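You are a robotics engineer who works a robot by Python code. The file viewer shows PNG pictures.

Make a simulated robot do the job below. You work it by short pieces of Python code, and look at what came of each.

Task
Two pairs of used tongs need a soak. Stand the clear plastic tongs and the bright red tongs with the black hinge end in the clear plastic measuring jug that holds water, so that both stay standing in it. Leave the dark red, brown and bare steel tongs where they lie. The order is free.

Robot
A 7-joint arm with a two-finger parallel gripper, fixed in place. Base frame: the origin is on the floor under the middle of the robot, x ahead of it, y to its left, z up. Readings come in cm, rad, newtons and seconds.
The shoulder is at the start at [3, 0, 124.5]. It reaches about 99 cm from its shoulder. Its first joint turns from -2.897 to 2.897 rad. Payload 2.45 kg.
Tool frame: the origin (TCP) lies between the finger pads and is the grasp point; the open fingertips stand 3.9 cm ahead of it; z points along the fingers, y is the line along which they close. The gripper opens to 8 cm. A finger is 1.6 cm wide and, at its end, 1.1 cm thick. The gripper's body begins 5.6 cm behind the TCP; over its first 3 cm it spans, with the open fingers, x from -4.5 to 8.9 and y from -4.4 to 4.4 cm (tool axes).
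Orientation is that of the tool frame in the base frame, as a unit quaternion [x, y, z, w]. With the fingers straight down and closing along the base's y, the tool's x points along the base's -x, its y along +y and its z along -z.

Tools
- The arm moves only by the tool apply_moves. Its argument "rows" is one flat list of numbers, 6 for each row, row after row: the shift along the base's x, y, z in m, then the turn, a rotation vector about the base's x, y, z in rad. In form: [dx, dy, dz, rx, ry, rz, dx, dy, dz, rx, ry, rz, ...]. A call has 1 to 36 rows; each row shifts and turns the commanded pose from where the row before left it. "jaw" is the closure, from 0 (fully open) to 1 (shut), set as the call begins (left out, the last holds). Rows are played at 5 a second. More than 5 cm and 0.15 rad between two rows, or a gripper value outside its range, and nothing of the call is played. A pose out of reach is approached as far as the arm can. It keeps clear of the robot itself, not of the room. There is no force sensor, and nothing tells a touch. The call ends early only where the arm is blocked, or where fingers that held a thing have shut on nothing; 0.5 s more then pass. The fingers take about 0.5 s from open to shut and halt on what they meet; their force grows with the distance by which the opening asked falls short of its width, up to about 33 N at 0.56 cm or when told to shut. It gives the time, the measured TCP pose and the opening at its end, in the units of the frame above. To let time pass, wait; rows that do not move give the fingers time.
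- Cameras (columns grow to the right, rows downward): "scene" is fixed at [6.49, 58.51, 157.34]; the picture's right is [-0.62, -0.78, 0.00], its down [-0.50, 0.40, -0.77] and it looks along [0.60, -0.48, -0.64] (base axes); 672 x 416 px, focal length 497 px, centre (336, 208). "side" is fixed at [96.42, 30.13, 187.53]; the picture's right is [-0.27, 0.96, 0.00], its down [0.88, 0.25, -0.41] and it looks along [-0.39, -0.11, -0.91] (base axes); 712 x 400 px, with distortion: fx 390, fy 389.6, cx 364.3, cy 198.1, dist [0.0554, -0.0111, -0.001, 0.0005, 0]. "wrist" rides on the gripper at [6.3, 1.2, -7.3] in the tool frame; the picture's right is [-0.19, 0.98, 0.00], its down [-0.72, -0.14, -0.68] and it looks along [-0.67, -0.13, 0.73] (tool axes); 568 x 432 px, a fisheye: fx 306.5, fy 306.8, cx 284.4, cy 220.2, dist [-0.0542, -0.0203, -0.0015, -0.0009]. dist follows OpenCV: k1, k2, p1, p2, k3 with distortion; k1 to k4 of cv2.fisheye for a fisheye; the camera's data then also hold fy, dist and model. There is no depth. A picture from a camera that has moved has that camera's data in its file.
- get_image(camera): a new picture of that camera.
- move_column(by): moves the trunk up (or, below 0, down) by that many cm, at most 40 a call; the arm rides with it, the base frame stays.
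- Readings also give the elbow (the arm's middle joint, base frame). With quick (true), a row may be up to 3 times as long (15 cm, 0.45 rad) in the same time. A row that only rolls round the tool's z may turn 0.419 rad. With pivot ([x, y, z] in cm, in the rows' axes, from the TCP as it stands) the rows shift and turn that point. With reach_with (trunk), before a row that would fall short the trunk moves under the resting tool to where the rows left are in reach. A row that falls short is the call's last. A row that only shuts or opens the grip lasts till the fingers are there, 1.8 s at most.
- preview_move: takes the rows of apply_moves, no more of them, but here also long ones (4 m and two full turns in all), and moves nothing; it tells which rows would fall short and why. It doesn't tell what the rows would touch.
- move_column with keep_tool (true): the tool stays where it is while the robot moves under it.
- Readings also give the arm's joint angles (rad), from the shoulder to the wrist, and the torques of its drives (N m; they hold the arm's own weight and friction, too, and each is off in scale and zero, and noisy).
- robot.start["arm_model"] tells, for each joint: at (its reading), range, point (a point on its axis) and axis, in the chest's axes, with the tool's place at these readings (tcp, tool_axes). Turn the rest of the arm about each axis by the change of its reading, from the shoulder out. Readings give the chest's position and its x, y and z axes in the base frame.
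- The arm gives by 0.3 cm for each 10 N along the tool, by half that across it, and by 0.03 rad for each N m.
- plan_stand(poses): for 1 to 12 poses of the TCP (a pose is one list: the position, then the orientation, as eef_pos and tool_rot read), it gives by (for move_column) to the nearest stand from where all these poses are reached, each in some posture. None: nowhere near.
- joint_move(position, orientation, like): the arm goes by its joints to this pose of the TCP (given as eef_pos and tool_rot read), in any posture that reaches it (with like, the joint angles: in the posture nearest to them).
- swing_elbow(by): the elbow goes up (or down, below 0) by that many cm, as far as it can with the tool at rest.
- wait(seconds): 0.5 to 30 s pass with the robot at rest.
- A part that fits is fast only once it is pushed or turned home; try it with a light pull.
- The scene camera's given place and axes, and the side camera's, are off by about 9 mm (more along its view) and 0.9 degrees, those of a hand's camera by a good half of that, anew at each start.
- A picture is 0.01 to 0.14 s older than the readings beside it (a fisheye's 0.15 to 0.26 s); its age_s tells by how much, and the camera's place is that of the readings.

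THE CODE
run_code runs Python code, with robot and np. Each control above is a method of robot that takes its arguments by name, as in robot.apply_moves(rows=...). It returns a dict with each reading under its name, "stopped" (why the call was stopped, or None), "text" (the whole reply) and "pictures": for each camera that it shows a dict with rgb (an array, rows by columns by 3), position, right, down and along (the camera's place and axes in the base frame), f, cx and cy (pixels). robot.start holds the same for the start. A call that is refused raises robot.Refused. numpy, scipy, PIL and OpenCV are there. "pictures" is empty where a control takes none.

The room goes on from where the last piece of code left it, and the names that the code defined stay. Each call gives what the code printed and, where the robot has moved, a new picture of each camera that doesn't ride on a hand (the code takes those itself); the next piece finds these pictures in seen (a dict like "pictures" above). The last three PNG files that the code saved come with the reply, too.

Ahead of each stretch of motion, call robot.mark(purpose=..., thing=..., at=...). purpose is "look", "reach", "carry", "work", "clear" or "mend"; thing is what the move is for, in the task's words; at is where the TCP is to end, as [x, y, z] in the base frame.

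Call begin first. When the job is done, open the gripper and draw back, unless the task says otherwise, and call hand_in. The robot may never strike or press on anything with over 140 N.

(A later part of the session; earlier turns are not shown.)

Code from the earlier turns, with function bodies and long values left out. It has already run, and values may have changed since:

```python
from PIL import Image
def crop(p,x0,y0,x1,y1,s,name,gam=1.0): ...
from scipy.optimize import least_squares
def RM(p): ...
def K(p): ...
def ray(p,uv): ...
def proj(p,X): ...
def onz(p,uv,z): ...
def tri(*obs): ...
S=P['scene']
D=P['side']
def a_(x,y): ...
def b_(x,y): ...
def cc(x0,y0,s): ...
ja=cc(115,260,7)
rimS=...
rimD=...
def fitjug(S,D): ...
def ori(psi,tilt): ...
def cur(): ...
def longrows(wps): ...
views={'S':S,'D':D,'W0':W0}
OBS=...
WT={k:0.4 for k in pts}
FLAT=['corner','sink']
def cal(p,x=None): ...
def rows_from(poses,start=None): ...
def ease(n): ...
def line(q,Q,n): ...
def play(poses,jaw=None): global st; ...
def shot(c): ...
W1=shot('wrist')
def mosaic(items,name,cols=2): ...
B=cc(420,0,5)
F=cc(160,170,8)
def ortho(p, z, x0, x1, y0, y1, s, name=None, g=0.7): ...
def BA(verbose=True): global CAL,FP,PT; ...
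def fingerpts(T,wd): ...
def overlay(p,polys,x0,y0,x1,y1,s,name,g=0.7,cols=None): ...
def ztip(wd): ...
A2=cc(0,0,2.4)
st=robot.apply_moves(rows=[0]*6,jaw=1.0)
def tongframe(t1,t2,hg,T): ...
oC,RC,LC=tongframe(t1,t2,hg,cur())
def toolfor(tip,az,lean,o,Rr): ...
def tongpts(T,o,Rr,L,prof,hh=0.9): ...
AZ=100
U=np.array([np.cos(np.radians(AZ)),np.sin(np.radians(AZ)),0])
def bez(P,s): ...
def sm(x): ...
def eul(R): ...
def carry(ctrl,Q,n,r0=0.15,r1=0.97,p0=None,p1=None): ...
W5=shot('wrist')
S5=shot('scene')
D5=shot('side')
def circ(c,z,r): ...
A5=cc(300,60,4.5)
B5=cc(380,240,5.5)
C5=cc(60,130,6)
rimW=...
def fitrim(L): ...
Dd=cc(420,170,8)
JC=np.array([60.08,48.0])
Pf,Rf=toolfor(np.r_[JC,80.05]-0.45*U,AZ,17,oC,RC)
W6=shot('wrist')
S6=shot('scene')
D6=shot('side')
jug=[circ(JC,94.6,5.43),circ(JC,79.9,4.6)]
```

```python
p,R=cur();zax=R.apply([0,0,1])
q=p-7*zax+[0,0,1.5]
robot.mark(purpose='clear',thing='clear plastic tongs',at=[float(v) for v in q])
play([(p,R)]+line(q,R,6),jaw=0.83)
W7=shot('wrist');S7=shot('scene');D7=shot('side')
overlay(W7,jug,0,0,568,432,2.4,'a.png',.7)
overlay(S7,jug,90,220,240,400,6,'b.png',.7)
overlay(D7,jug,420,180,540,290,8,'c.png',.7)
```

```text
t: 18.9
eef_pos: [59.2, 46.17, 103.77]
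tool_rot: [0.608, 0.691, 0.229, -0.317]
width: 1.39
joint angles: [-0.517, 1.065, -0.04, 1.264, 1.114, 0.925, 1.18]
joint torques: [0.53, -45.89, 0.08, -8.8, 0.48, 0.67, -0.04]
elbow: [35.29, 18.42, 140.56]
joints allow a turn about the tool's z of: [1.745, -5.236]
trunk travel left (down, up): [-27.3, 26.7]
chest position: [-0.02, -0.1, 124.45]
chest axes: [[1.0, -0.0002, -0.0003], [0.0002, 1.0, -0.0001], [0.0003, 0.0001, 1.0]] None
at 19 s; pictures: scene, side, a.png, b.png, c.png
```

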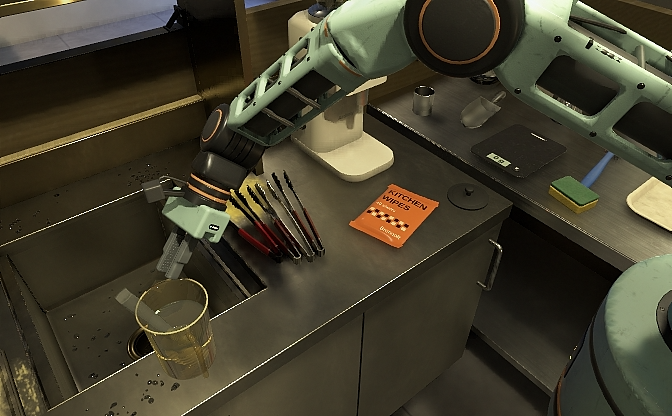

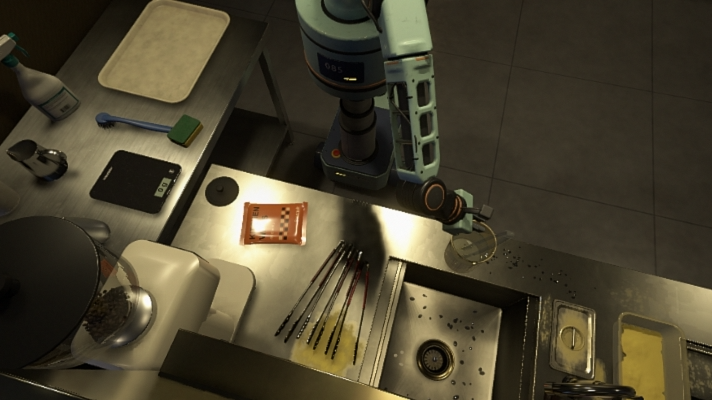

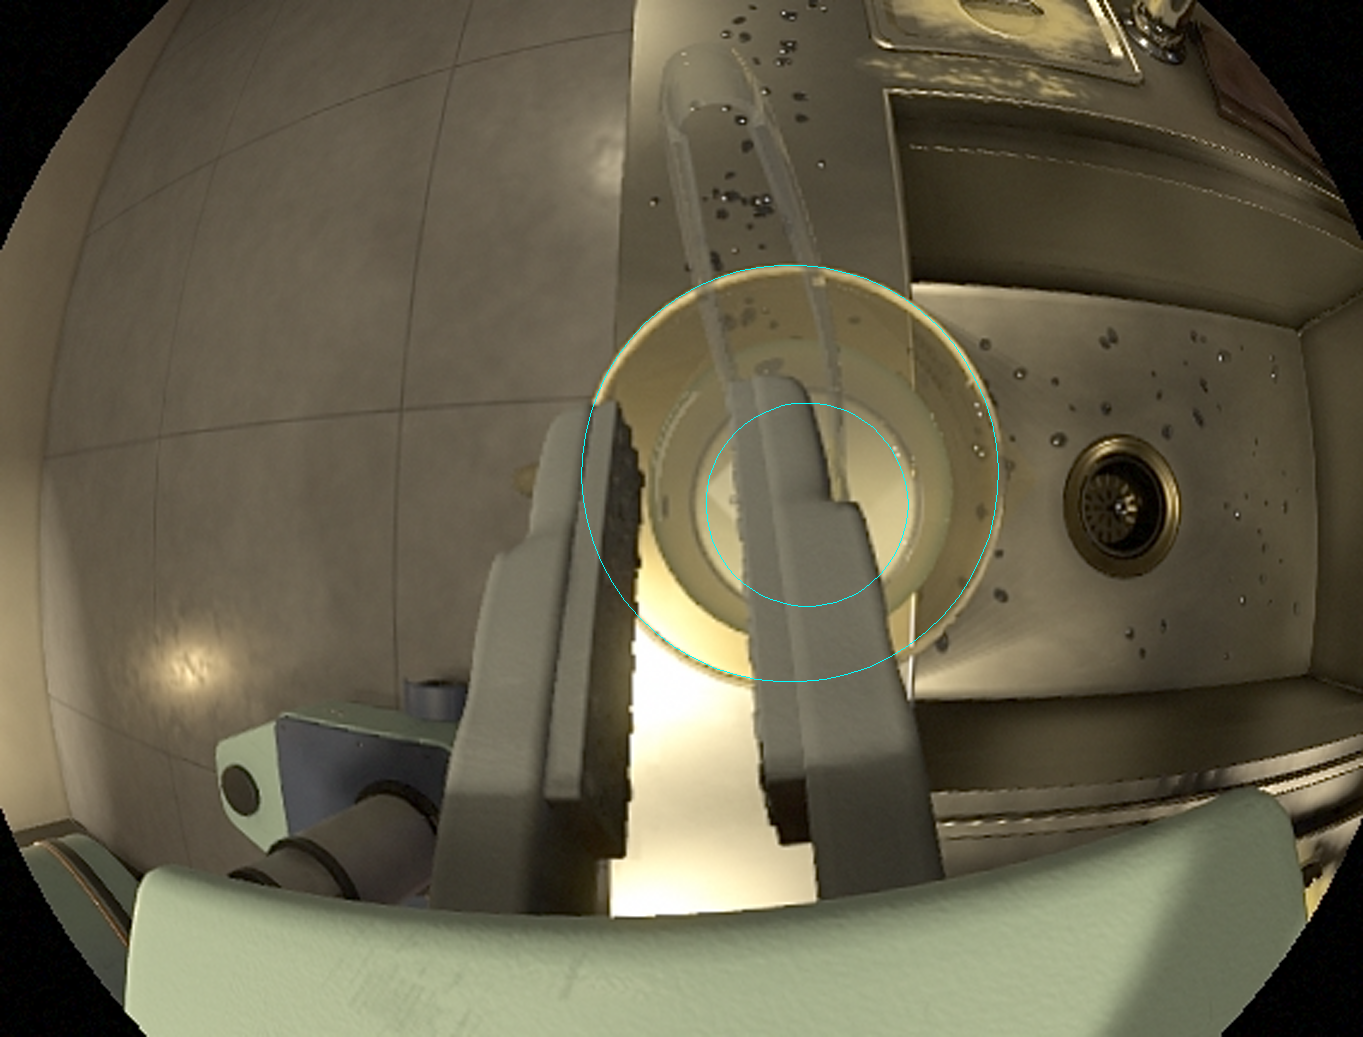

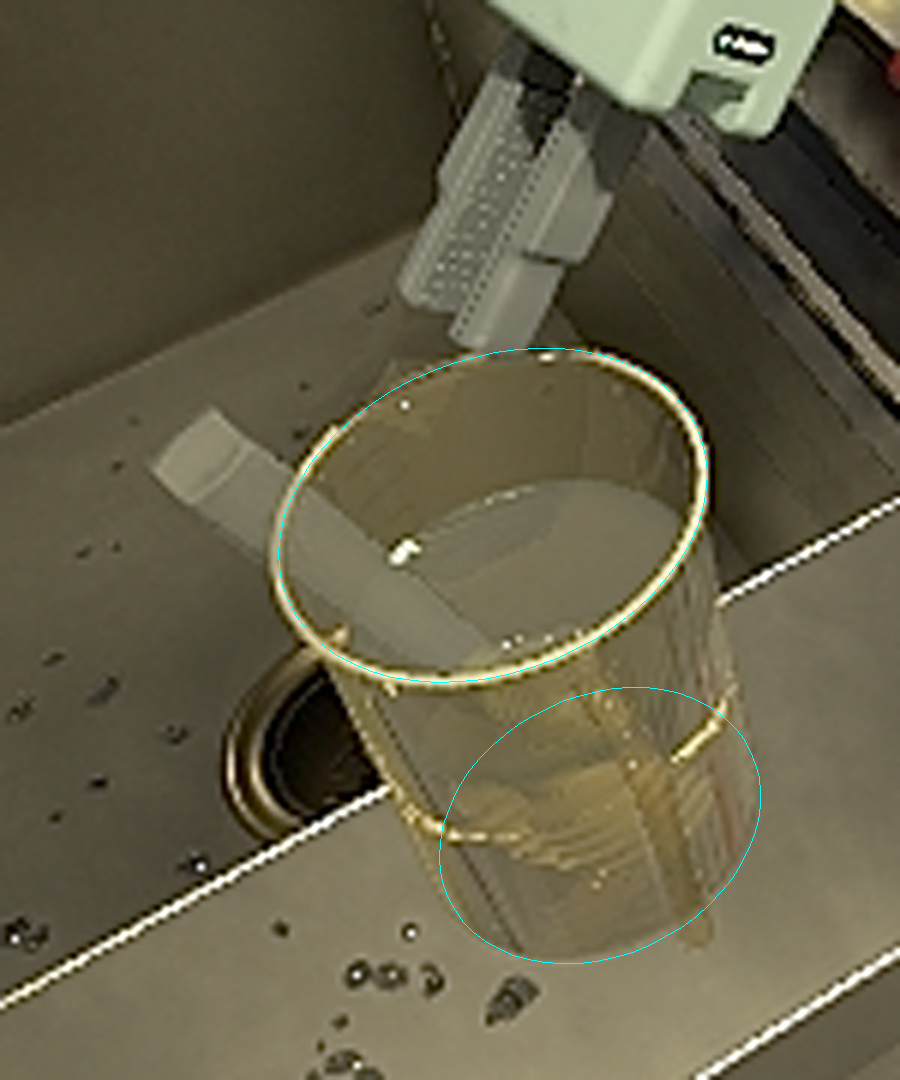

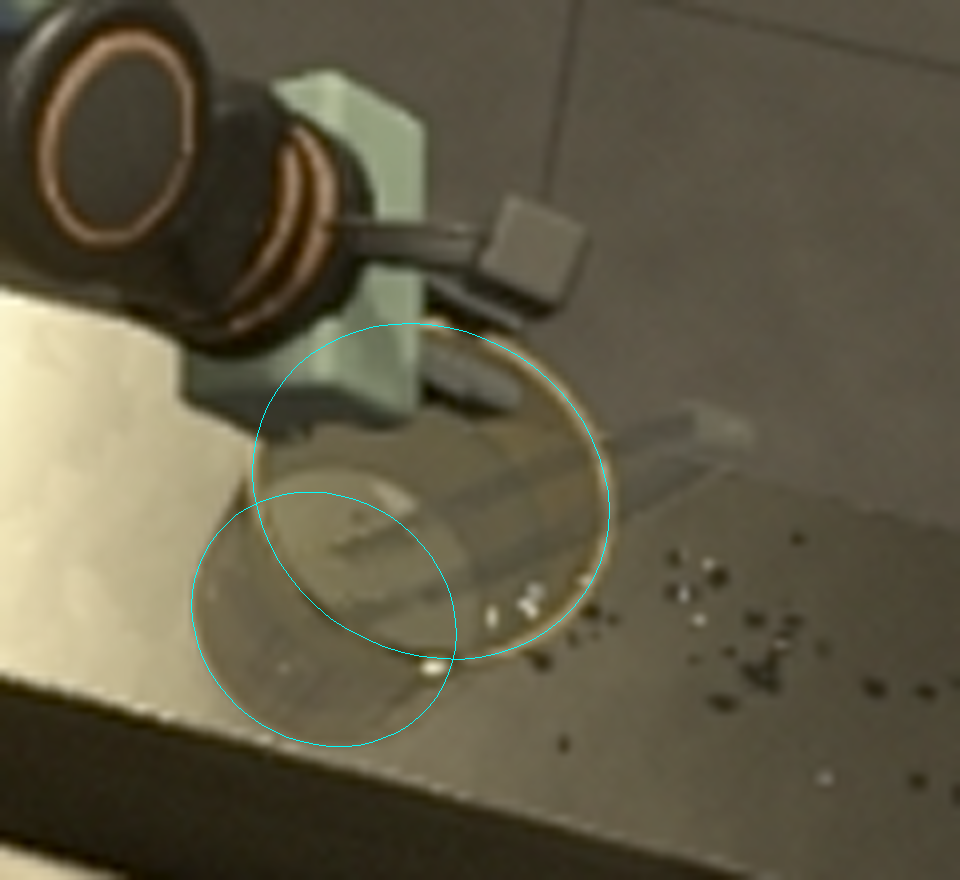

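```python
o1=ortho(W1,81.8,66,98,17,30,36,None,0.7);o2=ortho(D7,81.5,66,98,17,30,36,None,0.9);o3=ortho(S5,81.8,66,98,17,30,36,None,0.7)
Image.fromarray(np.hstack([o1,o2,o3])).save('a.png')
print(tri((cal(W1),B(268,436)),(cal(S),F(873,642))),tri((cal(W1),B(321,748)),(cal(S),F(645,472))))
print(tri((cal(W1),B(192,460)),(cal(S),F(935,607))),tri((cal(W1),B(183,793)),(cal(S),F(768,408))))
print(PT['red hinge top'],PT['red tipL'],PT['red tipR'])
```

```text
(array([71.58 , 24.001, 82.118]), [np.float64(0.03), np.float64(0.03)]) (array([80.995, 25.395, 82.207]), [np.float64(0.09), np.float64(0.09)])
(array([71.439, 22.14 , 82.38 ]), [np.float64(0.02), np.float64(0.02)]) (array([80.884, 21.504, 82.4  ]), [np.float64(0.04), np.float64(0.04)])
[69.014 23.013 81.729] [94.775 26.757 81.425] [95.042 21.171 81.249]
at 19 s; pictures: a.png
```

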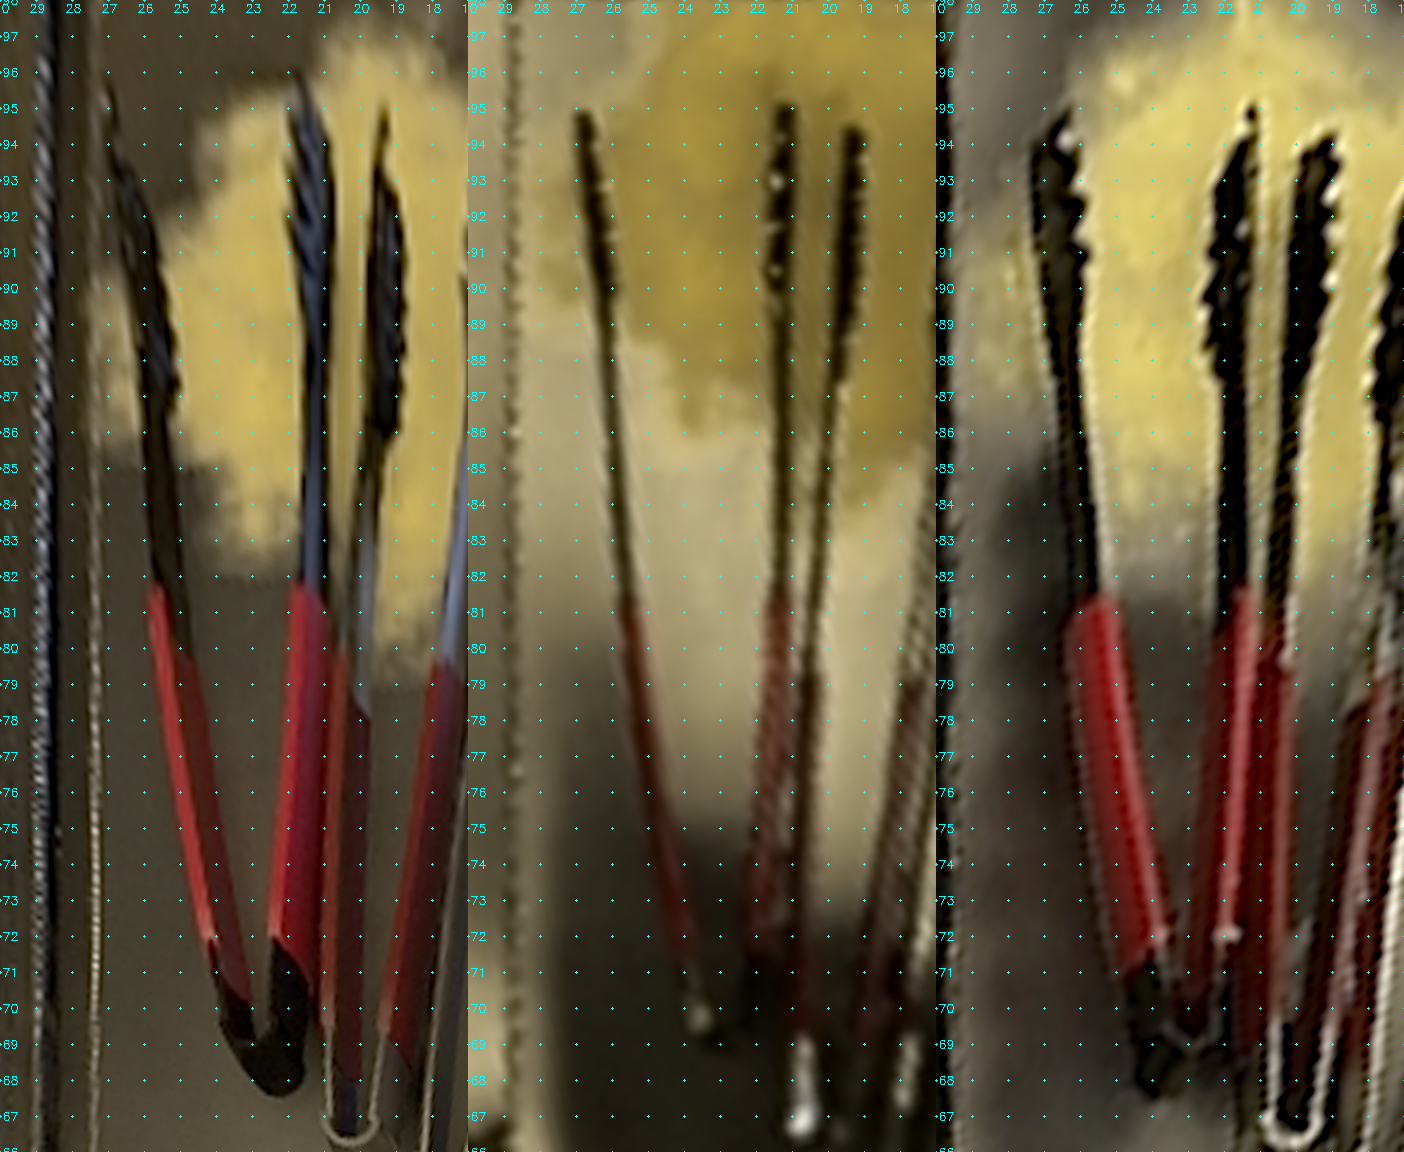

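```python
Rg=ori(8.7,29); zax=Rg.apply([0,0,1]); yax=Rg.apply([0,1,0])
Pg=np.array([77.4,24.9,80.42])-0.05*yax-ztip(1.75)*zax
p,R=cur();pre=Pg-4*zax
path=carry([p+[2,-8,3],pre-13*zax,pre],Rg,25,0.0,0.96)
rw=rows_from(path);print(np.linalg.norm(np.reshape(rw,(-1,6))[:,3:],axis=1).max())
box=np.array([[x,y,z] for x in(-4.5,8.9) for y in(-5,5) for z in(-5.6,-10)]+[[0,0,2.3]])
print([round(min(np.hypot(max(np.linalg.norm(b[:2]-JC)-5.5,0),max(b[2]-94.7,0)) for b in q+Q.apply(box)),1) for q,Q in path])
r=robot.preview_move(rows=rw)['text'];print(r)
if r.startswith('every'):
    robot.mark(purpose='reach',thing='bright red tongs with the black hinge end',at=[float(v) for v in Pg])
    play(path,jaw=0.78)
    W8=shot('wrist');S8=shot('scene');D8=shot('side')
    armO=[[71.58,24.0,82.15],[77,24.85,82.2],[81,25.4,82.2]];armI=[[71.44,22.14,82.2],[80.9,21.5,82.2]]
    overlay(W8,fingerpts(W8['tool'],st['width'])+[armO,armI],0,0,568,432,2.4,'a.png',.6)
    o1=ortho(W1,82.1,67,83,19,28,60,None,0.7);o2=ortho(W8,82.1,67,83,19,28,60,None,0.7)
    Image.fromarray(np.hstack([o1,o2])).save('b.png')
    overlay(D8,jug,420,190,540,290,8,'c.png',.7)
```

```text
0.13014586384887084
[np.float64(7.5), np.float64(7.6), np.float64(7.7), np.float64(7.8), np.float64(7.8), np.float64(7.7), np.float64(7.5), np.float64(7.5), np.float64(7.7), np.float64(8.4), np.float64(9.5), np.float64(10.9), np.float64(11.0), np.float64(9.7), np.float64(8.9), np.float64(9.0), np.float64(9.8), np.float64(11.0), np.float64(12.3), np.float64(13.2), np.float64(14.1), np.float64(14.6), np.float64(14.9), np.float64(15.0), np.float64(15.0)]
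every row is in reach
t: 24.7
eef_pos: [74.4, 24.38, 85.65]
tool_rot: [-0.074, 0.965, 0.02, 0.25]
width: 1.78
joint angles: [-0.457, 1.318, -0.18, 1.19, 0.202, 0.154, 0.11]
joint torques: [0.3, -48.08, -1.82, -7.83, 0.04, -0.85, -0.05]
elbow: [39.56, 16.76, 130.87]
joints allow a turn about the tool's z of: [3.665, -4.189]
trunk travel left (down, up): [-27.3, 26.7]
chest position: [0.04, -0.06, 124.35]
chest axes: [[1.0, 0.0001, -0.0003], [-0.0001, 1.0, -0.0002], [0.0003, 0.0002, 1.0]] None
at 25 s; pictures: scene, side, a.png, b.png, c.png
```

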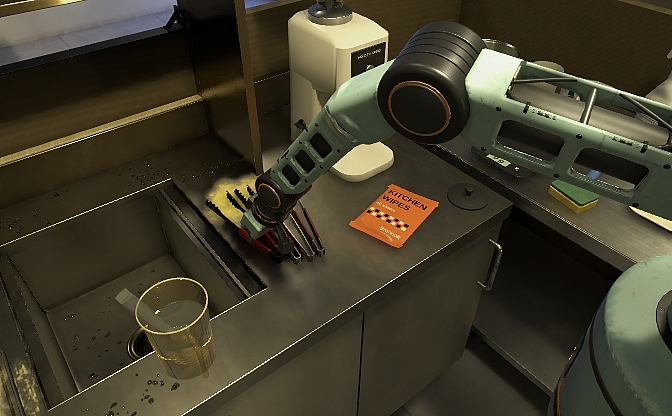

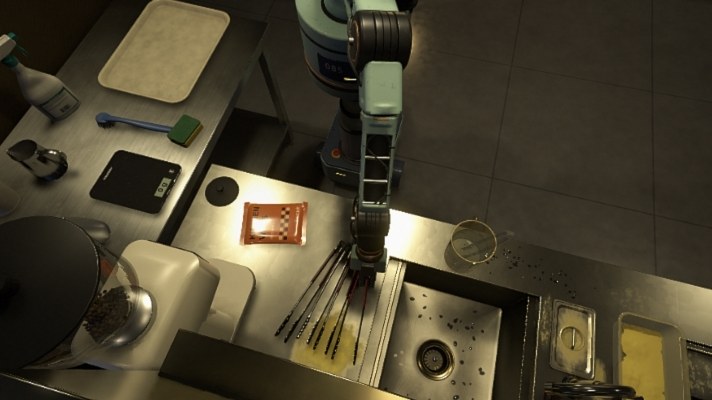

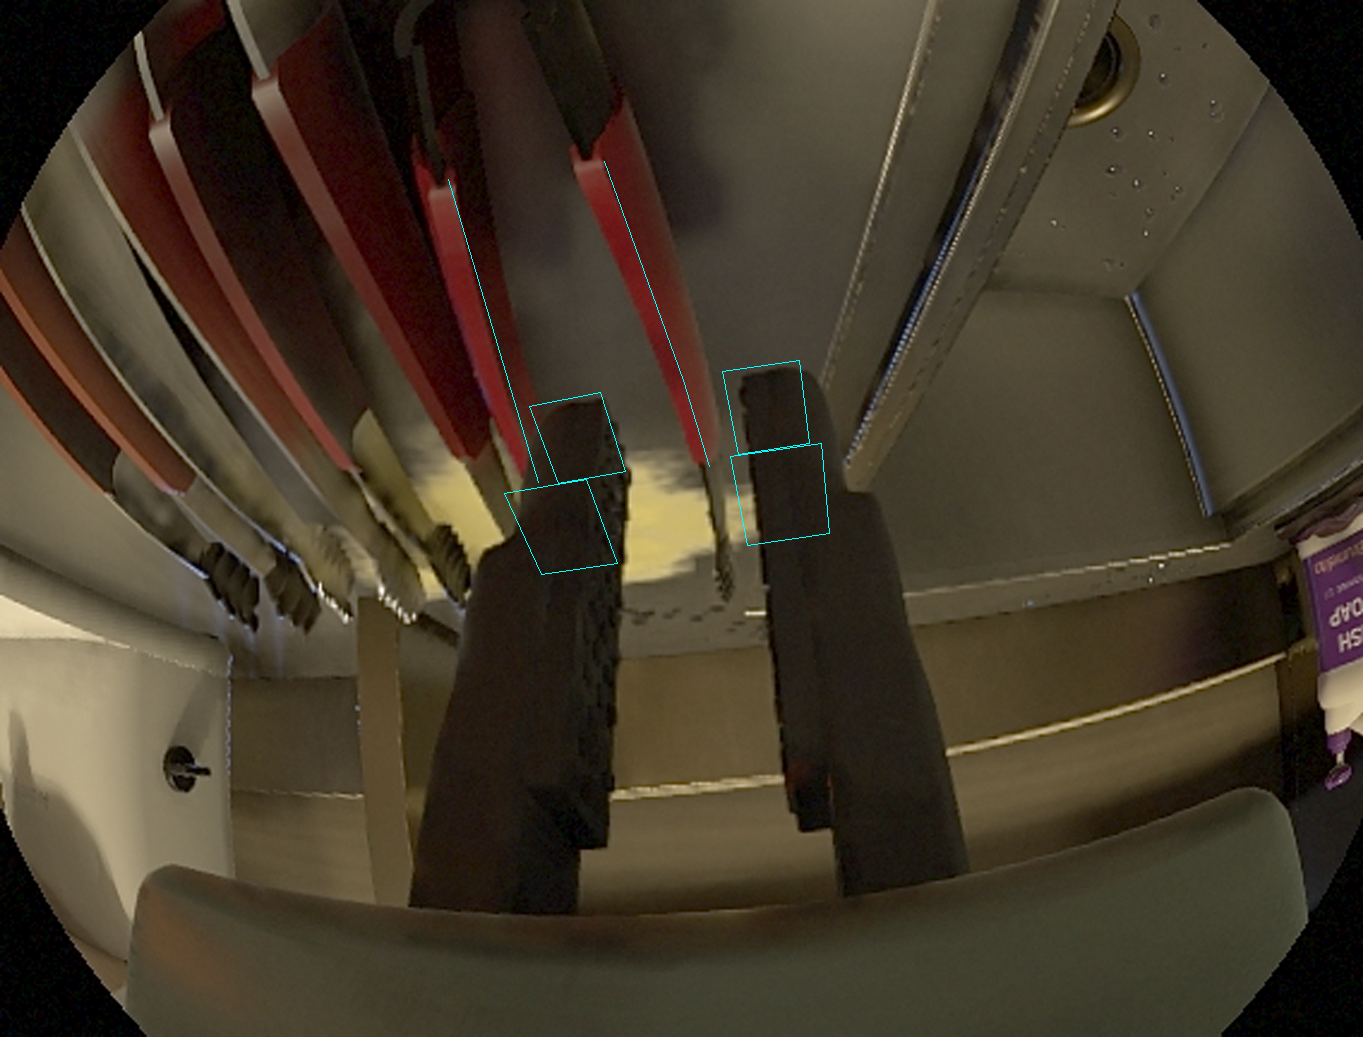

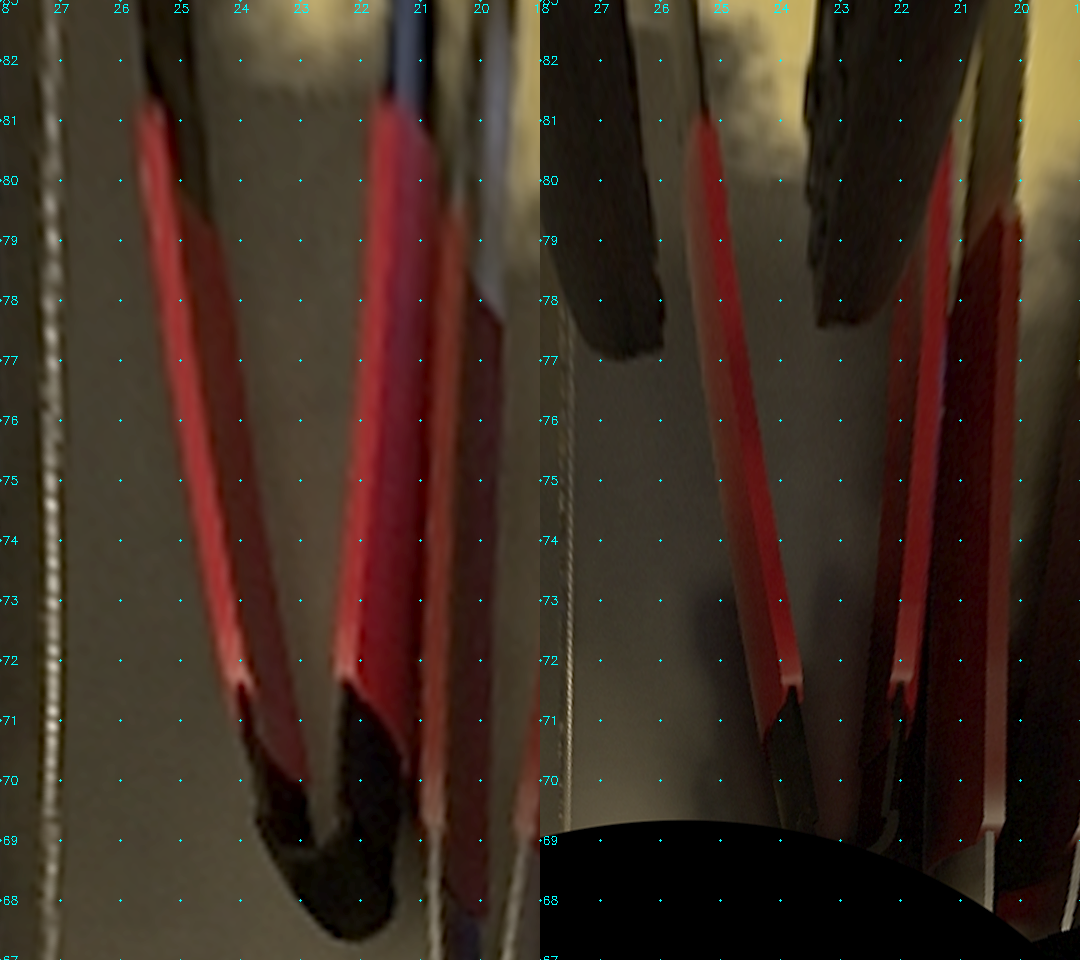

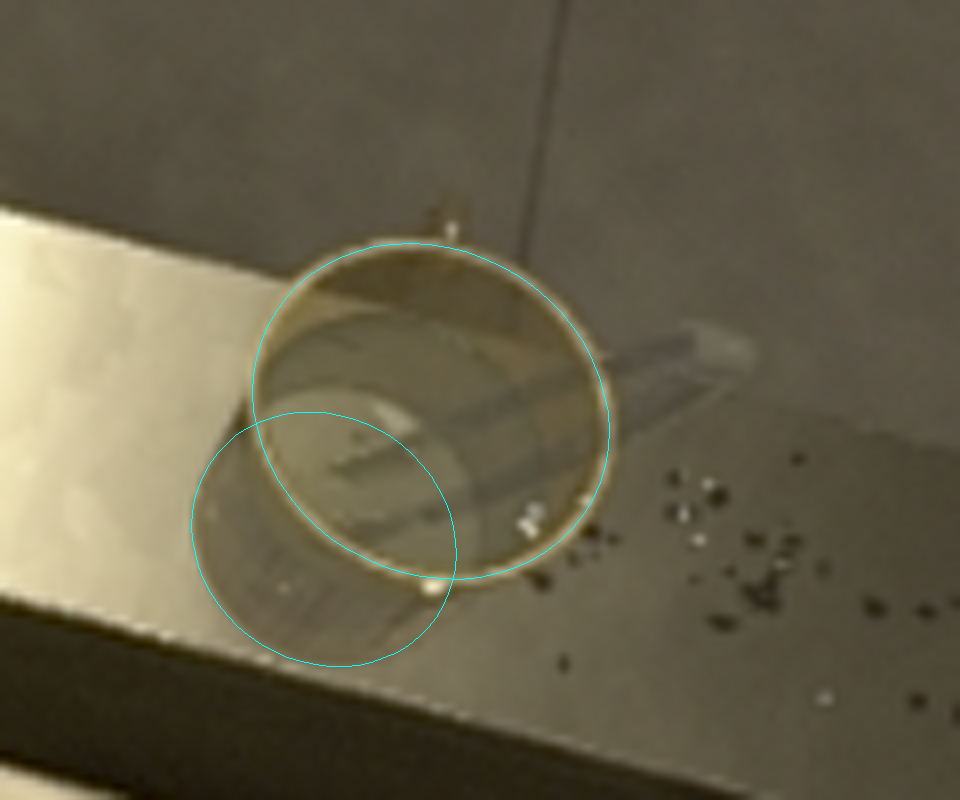

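```python
Pg2=Pg-0.13*yax-[0,0,0.05]
play(line(Pg2,Rg,5))
W9=shot('wrist')
crop(W9,0,0,568,432,2,'a.png',0.6)
st=robot.apply_moves(rows=[0]*6,jaw=1.0);print(st['text'],st['stopped'])
W10=shot('wrist');D10=shot('side');S10=shot('scene')
crop(W10,0,0,568,432,2,'b.png',0.6)
o2=ortho(D10,81.3,66,98,17,30,36,None,0.9);o3=ortho(S10,81.3,66,98,17,30,36,None,0.7)
Image.fromarray(np.hstack([o2,o3])).save('c.png')
```

```text
t: 26.1
eef_pos: [76.41, 24.72, 82.23]
tool_rot: [-0.073, 0.965, 0.02, 0.249]
width: 1.78
joint angles: [-0.445, 1.436, -0.192, 1.019, 0.206, 0.208, 0.124]
joint torques: [-0.01, -48.04, -2.0, -8.62, 0.07, -0.98, -0.04]
elbow: [40.21, 16.64, 126.1]
joints allow a turn about the tool's z of: [3.491, -4.014]
trunk travel left (down, up): [-27.3, 26.7]
chest position: [0.04, -0.06, 124.35]
chest axes: [[1.0, 0.0001, -0.0003], [-0.0001, 1.0, -0.0001], [0.0003, 0.0001, 1.0]] None
t: 26.9
eef_pos: [76.4, 24.63, 82.2]
tool_rot: [-0.073, 0.965, 0.019, 0.25]
width: 0.47
joint angles: [-0.445, 1.436, -0.192, 1.021, 0.206, 0.204, 0.124]
joint torques: [0.1, -48.02, -1.74, -8.01, 0.04, -0.85, -0.07]
elbow: [40.21, 16.64, 126.1]
joints allow a turn about the tool's z of: [3.491, -4.014]
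trunk travel left (down, up): [-27.3, 26.7]
chest position: [0.04, -0.07, 124.35]
chest axes: [[1.0, 0.0001, -0.0003], [-0.0001, 1.0, -0.0001], [0.0003, 0.0001, 1.0]] None
at 27 s; pictures: scene, side, a.png, b.png, c.png
```

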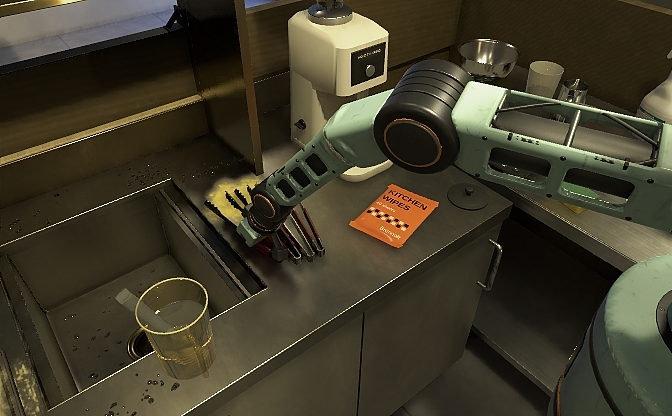

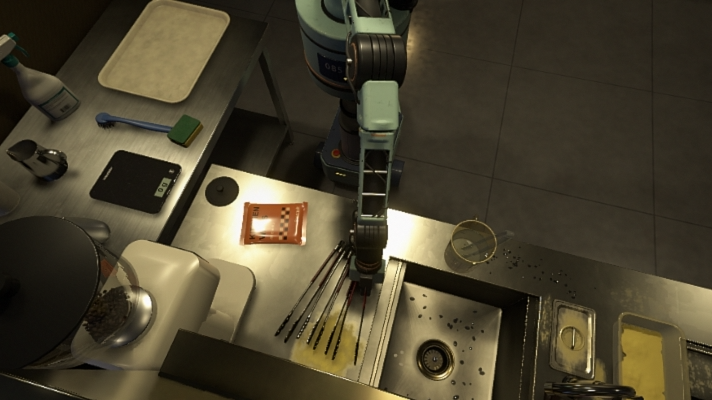

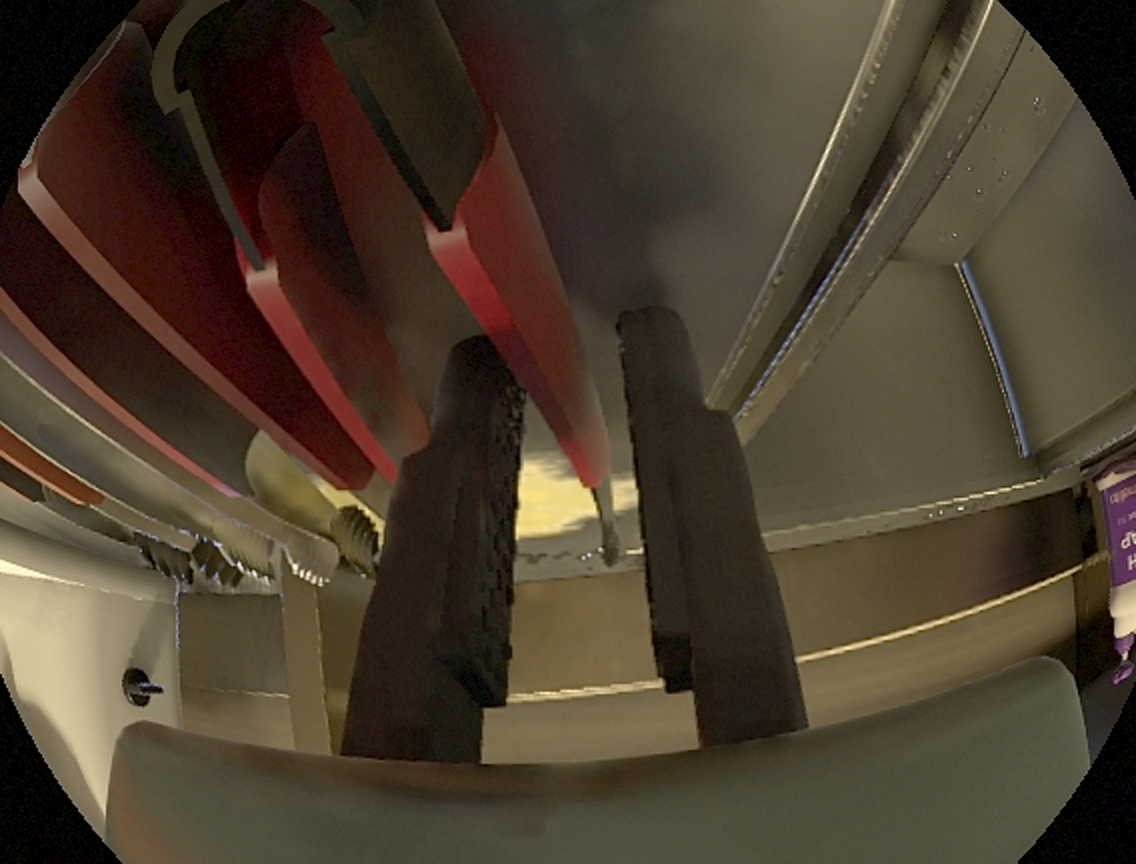

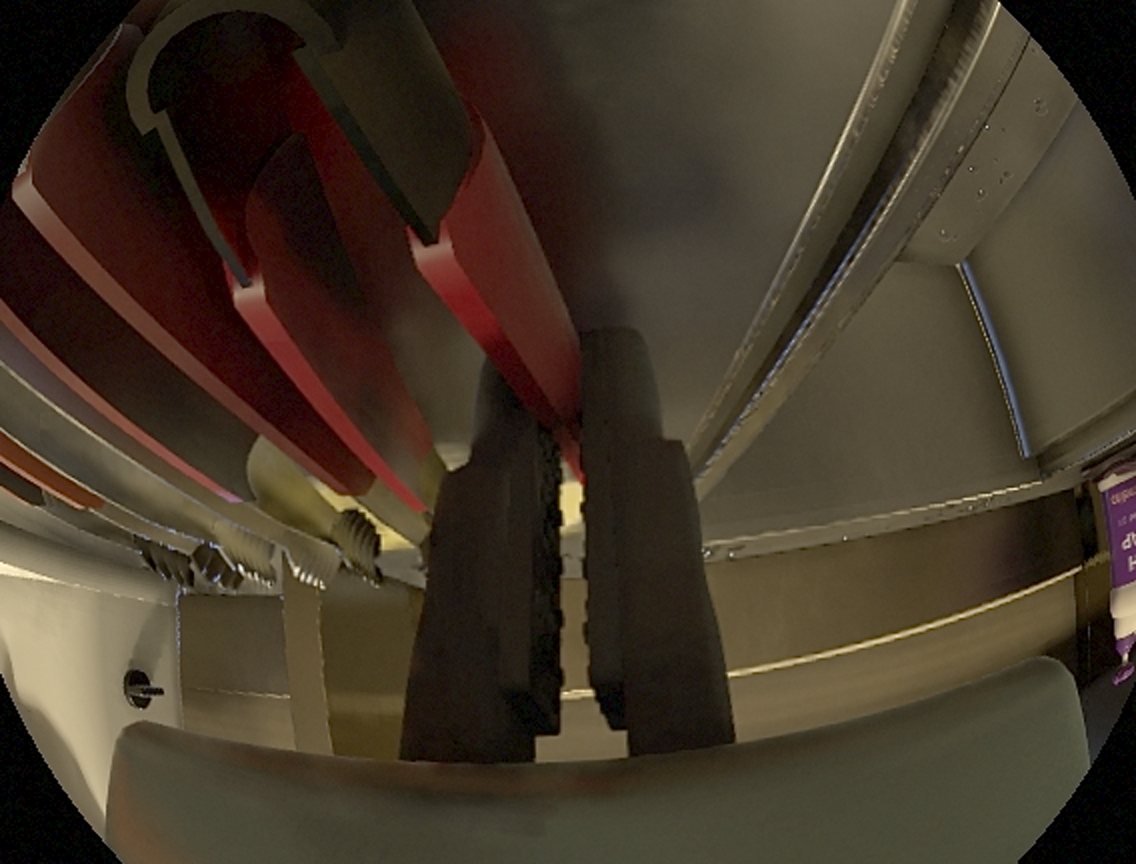

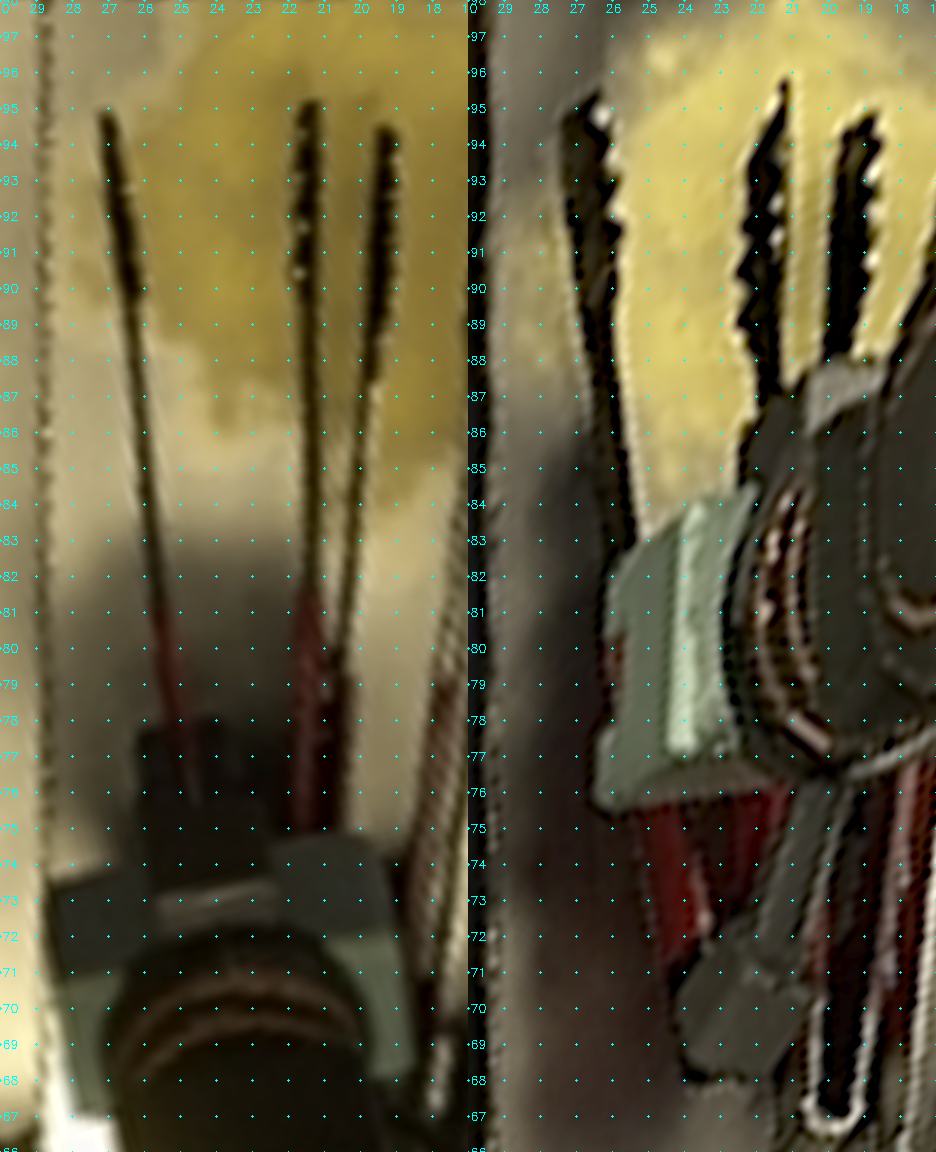

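```python
oR,RR,LR=tongframe(np.array([94.85,26.85,81.2]),np.array([95.2,21.25,81.2]),np.array([68.75,22.65,81.05]),cur());print(oR,LR)
profR=[(0,2.8),(5,2.4),(14,2.0),(19,1.5),(23.5,.92),(LR-.7,.7),(LR,0)]
rim7=[A2(*q) for q in [(597,402),(632,338),(690,292),(790,268),(880,286),(950,340),(985,405),(1001,480),(985,565),(935,635),(740,683),(690,662),(645,622)]]
Dd8=cc(420,190,8);Ss=cc(90,220,6)
rimS7=[Ss(*q) for q in [(275,555),(300,470),(335,430),(560,353),(660,385),(704,470),(670,570),(580,645),(450,684),(340,660),(292,612)]]
RIM=fitrim([(W7,rim7),(S7,rimS7)])
a1=onz(cal(W7),A2(708,297),94.5);a2=onz(cal(W7),A2(816,281),94.5);print(a1,a2,(a1+a2)/2,np.degrees(np.arctan2(*(a2-a1)[1::-1]))+90)
print('hinge',tri((cal(W7),A2(705,72)),(cal(S7),Ss(182,440)),(cal(D8),Dd8(728,335))))
print('tip (placed)',W6['tool'][0]+W6['tool'][1].apply(oC))
print('arm at water',onz(cal(W7),A2(832,355),88.4),onz(cal(W7),A2(728,365),88.4))
JC=RIM[:2].copy()
AZ=98;U=np.array([np.cos(np.radians(AZ)),np.sin(np.radians(AZ)),0])
Ph,Rh=toolfor(np.r_[JC,97.8]-1.0*U,AZ,-12,oR,RR);Pf,Rf=toolfor(np.r_[JC,80.4]+0.8*U,AZ,-15.3,oR,RR)
print(Ph,Pf)
p,R=cur()
path=carry([p+[-2.5,0.6,20],[66,28,124],Ph+[0,-4,6],Ph],Rh,32,0.2,0.98,0.14,0.98)
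for q,Q in path: print(q,q+Q.apply(oR),np.degrees(eul(Q)))
rw=rows_from(path);print(np.linalg.norm(np.reshape(rw,(-1,6))[:,3:],axis=1).max())
print(robot.preview_move(rows=rw+[float(v) for v in np.r_[(Pf-Ph)/100,(Rf*Rh.inv()).as_rotvec()]]+[0.01,-.08,.03,0,0,0])['text'])
```

```text
[-15.535  -3.376   9.772] 26.312698930364412
[60.161 47.976 94.516  5.466] 0.09181194821719914
[57.995 52.584 94.5  ] [60.891 52.965 94.5  ] [59.443 52.775 94.5  ] 97.49368398512883
hinge (array([ 59.172,  54.139, 102.828]), [np.float64(0.25), np.float64(0.14), np.float64(0.23)])
tip (placed) [60.312 47.61  80.344]
arm at water [61.275 52.548 88.4  ] [57.67  52.236 88.4  ]
[ 62.543  42.312 115.726] [62.435 43.08  98.012]
[76.371 24.637 82.43 ] [94.996 24.057 81.43 ] [  8.649 -29.049   0.011]
[76.284 24.659 83.1  ] [94.909 24.079 82.1  ] [  8.649 -29.049   0.011]
[76.134 24.698 84.183] [94.759 24.118 83.183] [  8.649 -29.049   0.011]
[75.914 24.759 85.649] [94.539 24.179 84.649] [  8.649 -29.049   0.011]
[75.615 24.849 87.467] [94.238 24.269 86.431] [  8.649 -28.937   0.011]
[75.231 24.978 89.597] [93.838 24.395 88.297] [  8.649 -28.112   0.011]
[74.757 25.155 91.992] [93.32  24.531 90.188] [  8.523 -26.539   0.043]
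[74.19  25.393 94.596] [92.659 24.547 92.065] [  7.774 -24.282   0.229]
[73.535 25.704 97.348] [91.829 24.458 93.888] [  6.402 -21.402   0.57 ]
[ 72.798  26.099 100.178] [90.802 24.299 95.616] [  4.465 -17.962   1.053]
[ 71.991  26.589 103.013] [89.552 24.115 97.206] [  2.019 -14.026   1.661]
[ 71.131  27.181 105.779] [88.06  23.954 98.621] [-0.878 -9.655  2.382]
[ 70.236  27.878 108.405] [86.317 23.873 99.827] [-4.169 -4.913  3.201]
[ 69.325  28.68  110.827] [ 84.331  23.932 100.801] [-7.796  0.137  4.104]
[ 68.422  29.581 112.99 ] [ 82.128  24.19  101.532] [-11.703   5.433   5.077]
[ 67.545  30.569 114.852] [ 79.753  24.698 102.018] [-15.832  10.913   6.104]
[ 66.713  31.63  116.385] [ 77.265  25.495 102.27 ] [-20.125  16.513   7.173]
[ 65.943  32.741 117.578] [ 74.741  26.599 102.31 ] [-24.527  22.171   8.268]
[ 65.248  33.88  118.432] [ 72.263  28.007 102.168] [-28.979  27.824   9.376]
[ 64.636  35.021 118.967] [ 69.912  29.691 101.879] [-33.423  33.409  10.483]
[ 64.112  36.135 119.212] [ 67.762  31.599 101.483] [-37.804  38.863  11.573]
[ 63.677  37.199 119.208] [ 65.87   33.661 101.018] [-42.064  44.125  12.633]
[ 63.327  38.19  119.003] [ 64.275  35.796 100.521] [-46.144  49.13   13.649]
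[ 63.058  39.087 118.647] [ 62.991  37.918 100.023] [-49.989  53.817  14.606]
[ 62.86   39.878 118.193] [62.01  39.944 99.552] [-53.541  58.122  15.49 ]
[ 62.722  40.555 117.69 ] [61.306 41.802 99.125] [-56.742  61.983  16.287]
[ 62.633  41.114 117.183] [60.836 43.43  98.753] [-59.536  65.337  16.982]
[ 62.581  41.559 116.71 ] [60.55  44.784 98.442] [-61.865  68.122  17.562]
[ 62.556  41.894 116.305] [60.396 45.831 98.192] [-63.672  70.274  18.012]
[ 62.546  42.127 115.993] [60.326 46.55  98.   ] [-64.9    71.731  18.317]
[ 62.543  42.266 115.795] [60.302 46.922 97.864] [-65.49   72.43   18.464]
[ 62.543  42.312 115.726] [60.3   46.986 97.8  ] [-65.536  72.484  18.476]
0.1319621462023742
every row is in reach
at 27 s; pictures: scene, side
```

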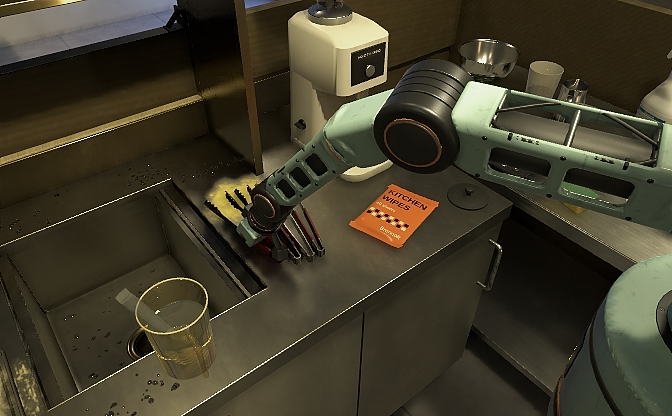

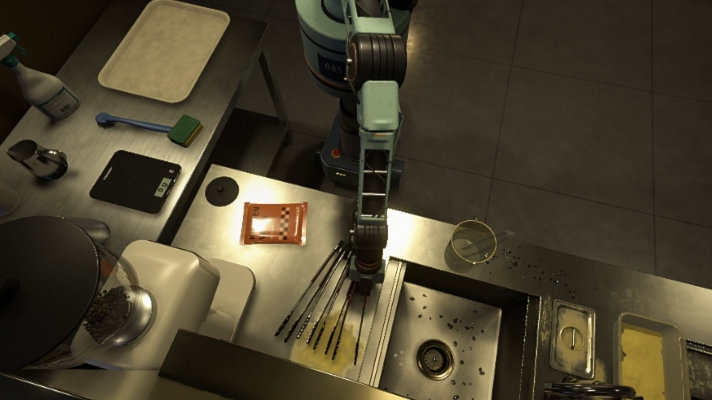

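```python
robot.mark(purpose='carry',thing='bright red tongs with the black hinge end',at=[float(v) for v in Pf])
play(path)
W11=shot('wrist');S11=shot('scene');D11=shot('side')
jug=[circ(JC,94.55,5.45),circ(JC,79.9,4.6)]
tp=tongpts(cur(),oR,RR,LR,profR,1.0)
overlay(W11,jug+tp,0,0,568,432,2.4,'a.png',.7)
overlay(S11,jug+tp,110,140,270,400,4.5,'b.png',.7)
overlay(D11,jug+tp,420,170,540,290,8,'c.png',.7)
```

```text
t: 29.1
eef_pos: [73.95, 25.7, 95.82]
tool_rot: [-0.064, 0.978, 0.016, 0.199]
width: 0.0
joint angles: [-0.487, 1.14, -0.209, 1.225, 0.194, 0.403, 0.141]
joint torques: [0.55, -46.78, -2.07, -8.74, -0.01, -0.58, -0.02]
elbow: [37.27, 17.24, 137.67]
joints allow a turn about the tool's z of: [3.491, -4.014]
trunk travel left (down, up): [-27.3, 26.7]
chest position: [0.08, -0.06, 124.35]
chest axes: [[1.0, 0.0001, -0.0007], [-0.0001, 1.0, -0.0002], [0.0007, 0.0002, 1.0]]
stopped in row 9: the held thing left the tool; the commanded pose is now the measured one stopped in row 9: the held thing left the tool; the commanded pose is now the measured one
at 29 s; pictures: scene, side, a.png, b.png, c.png
```

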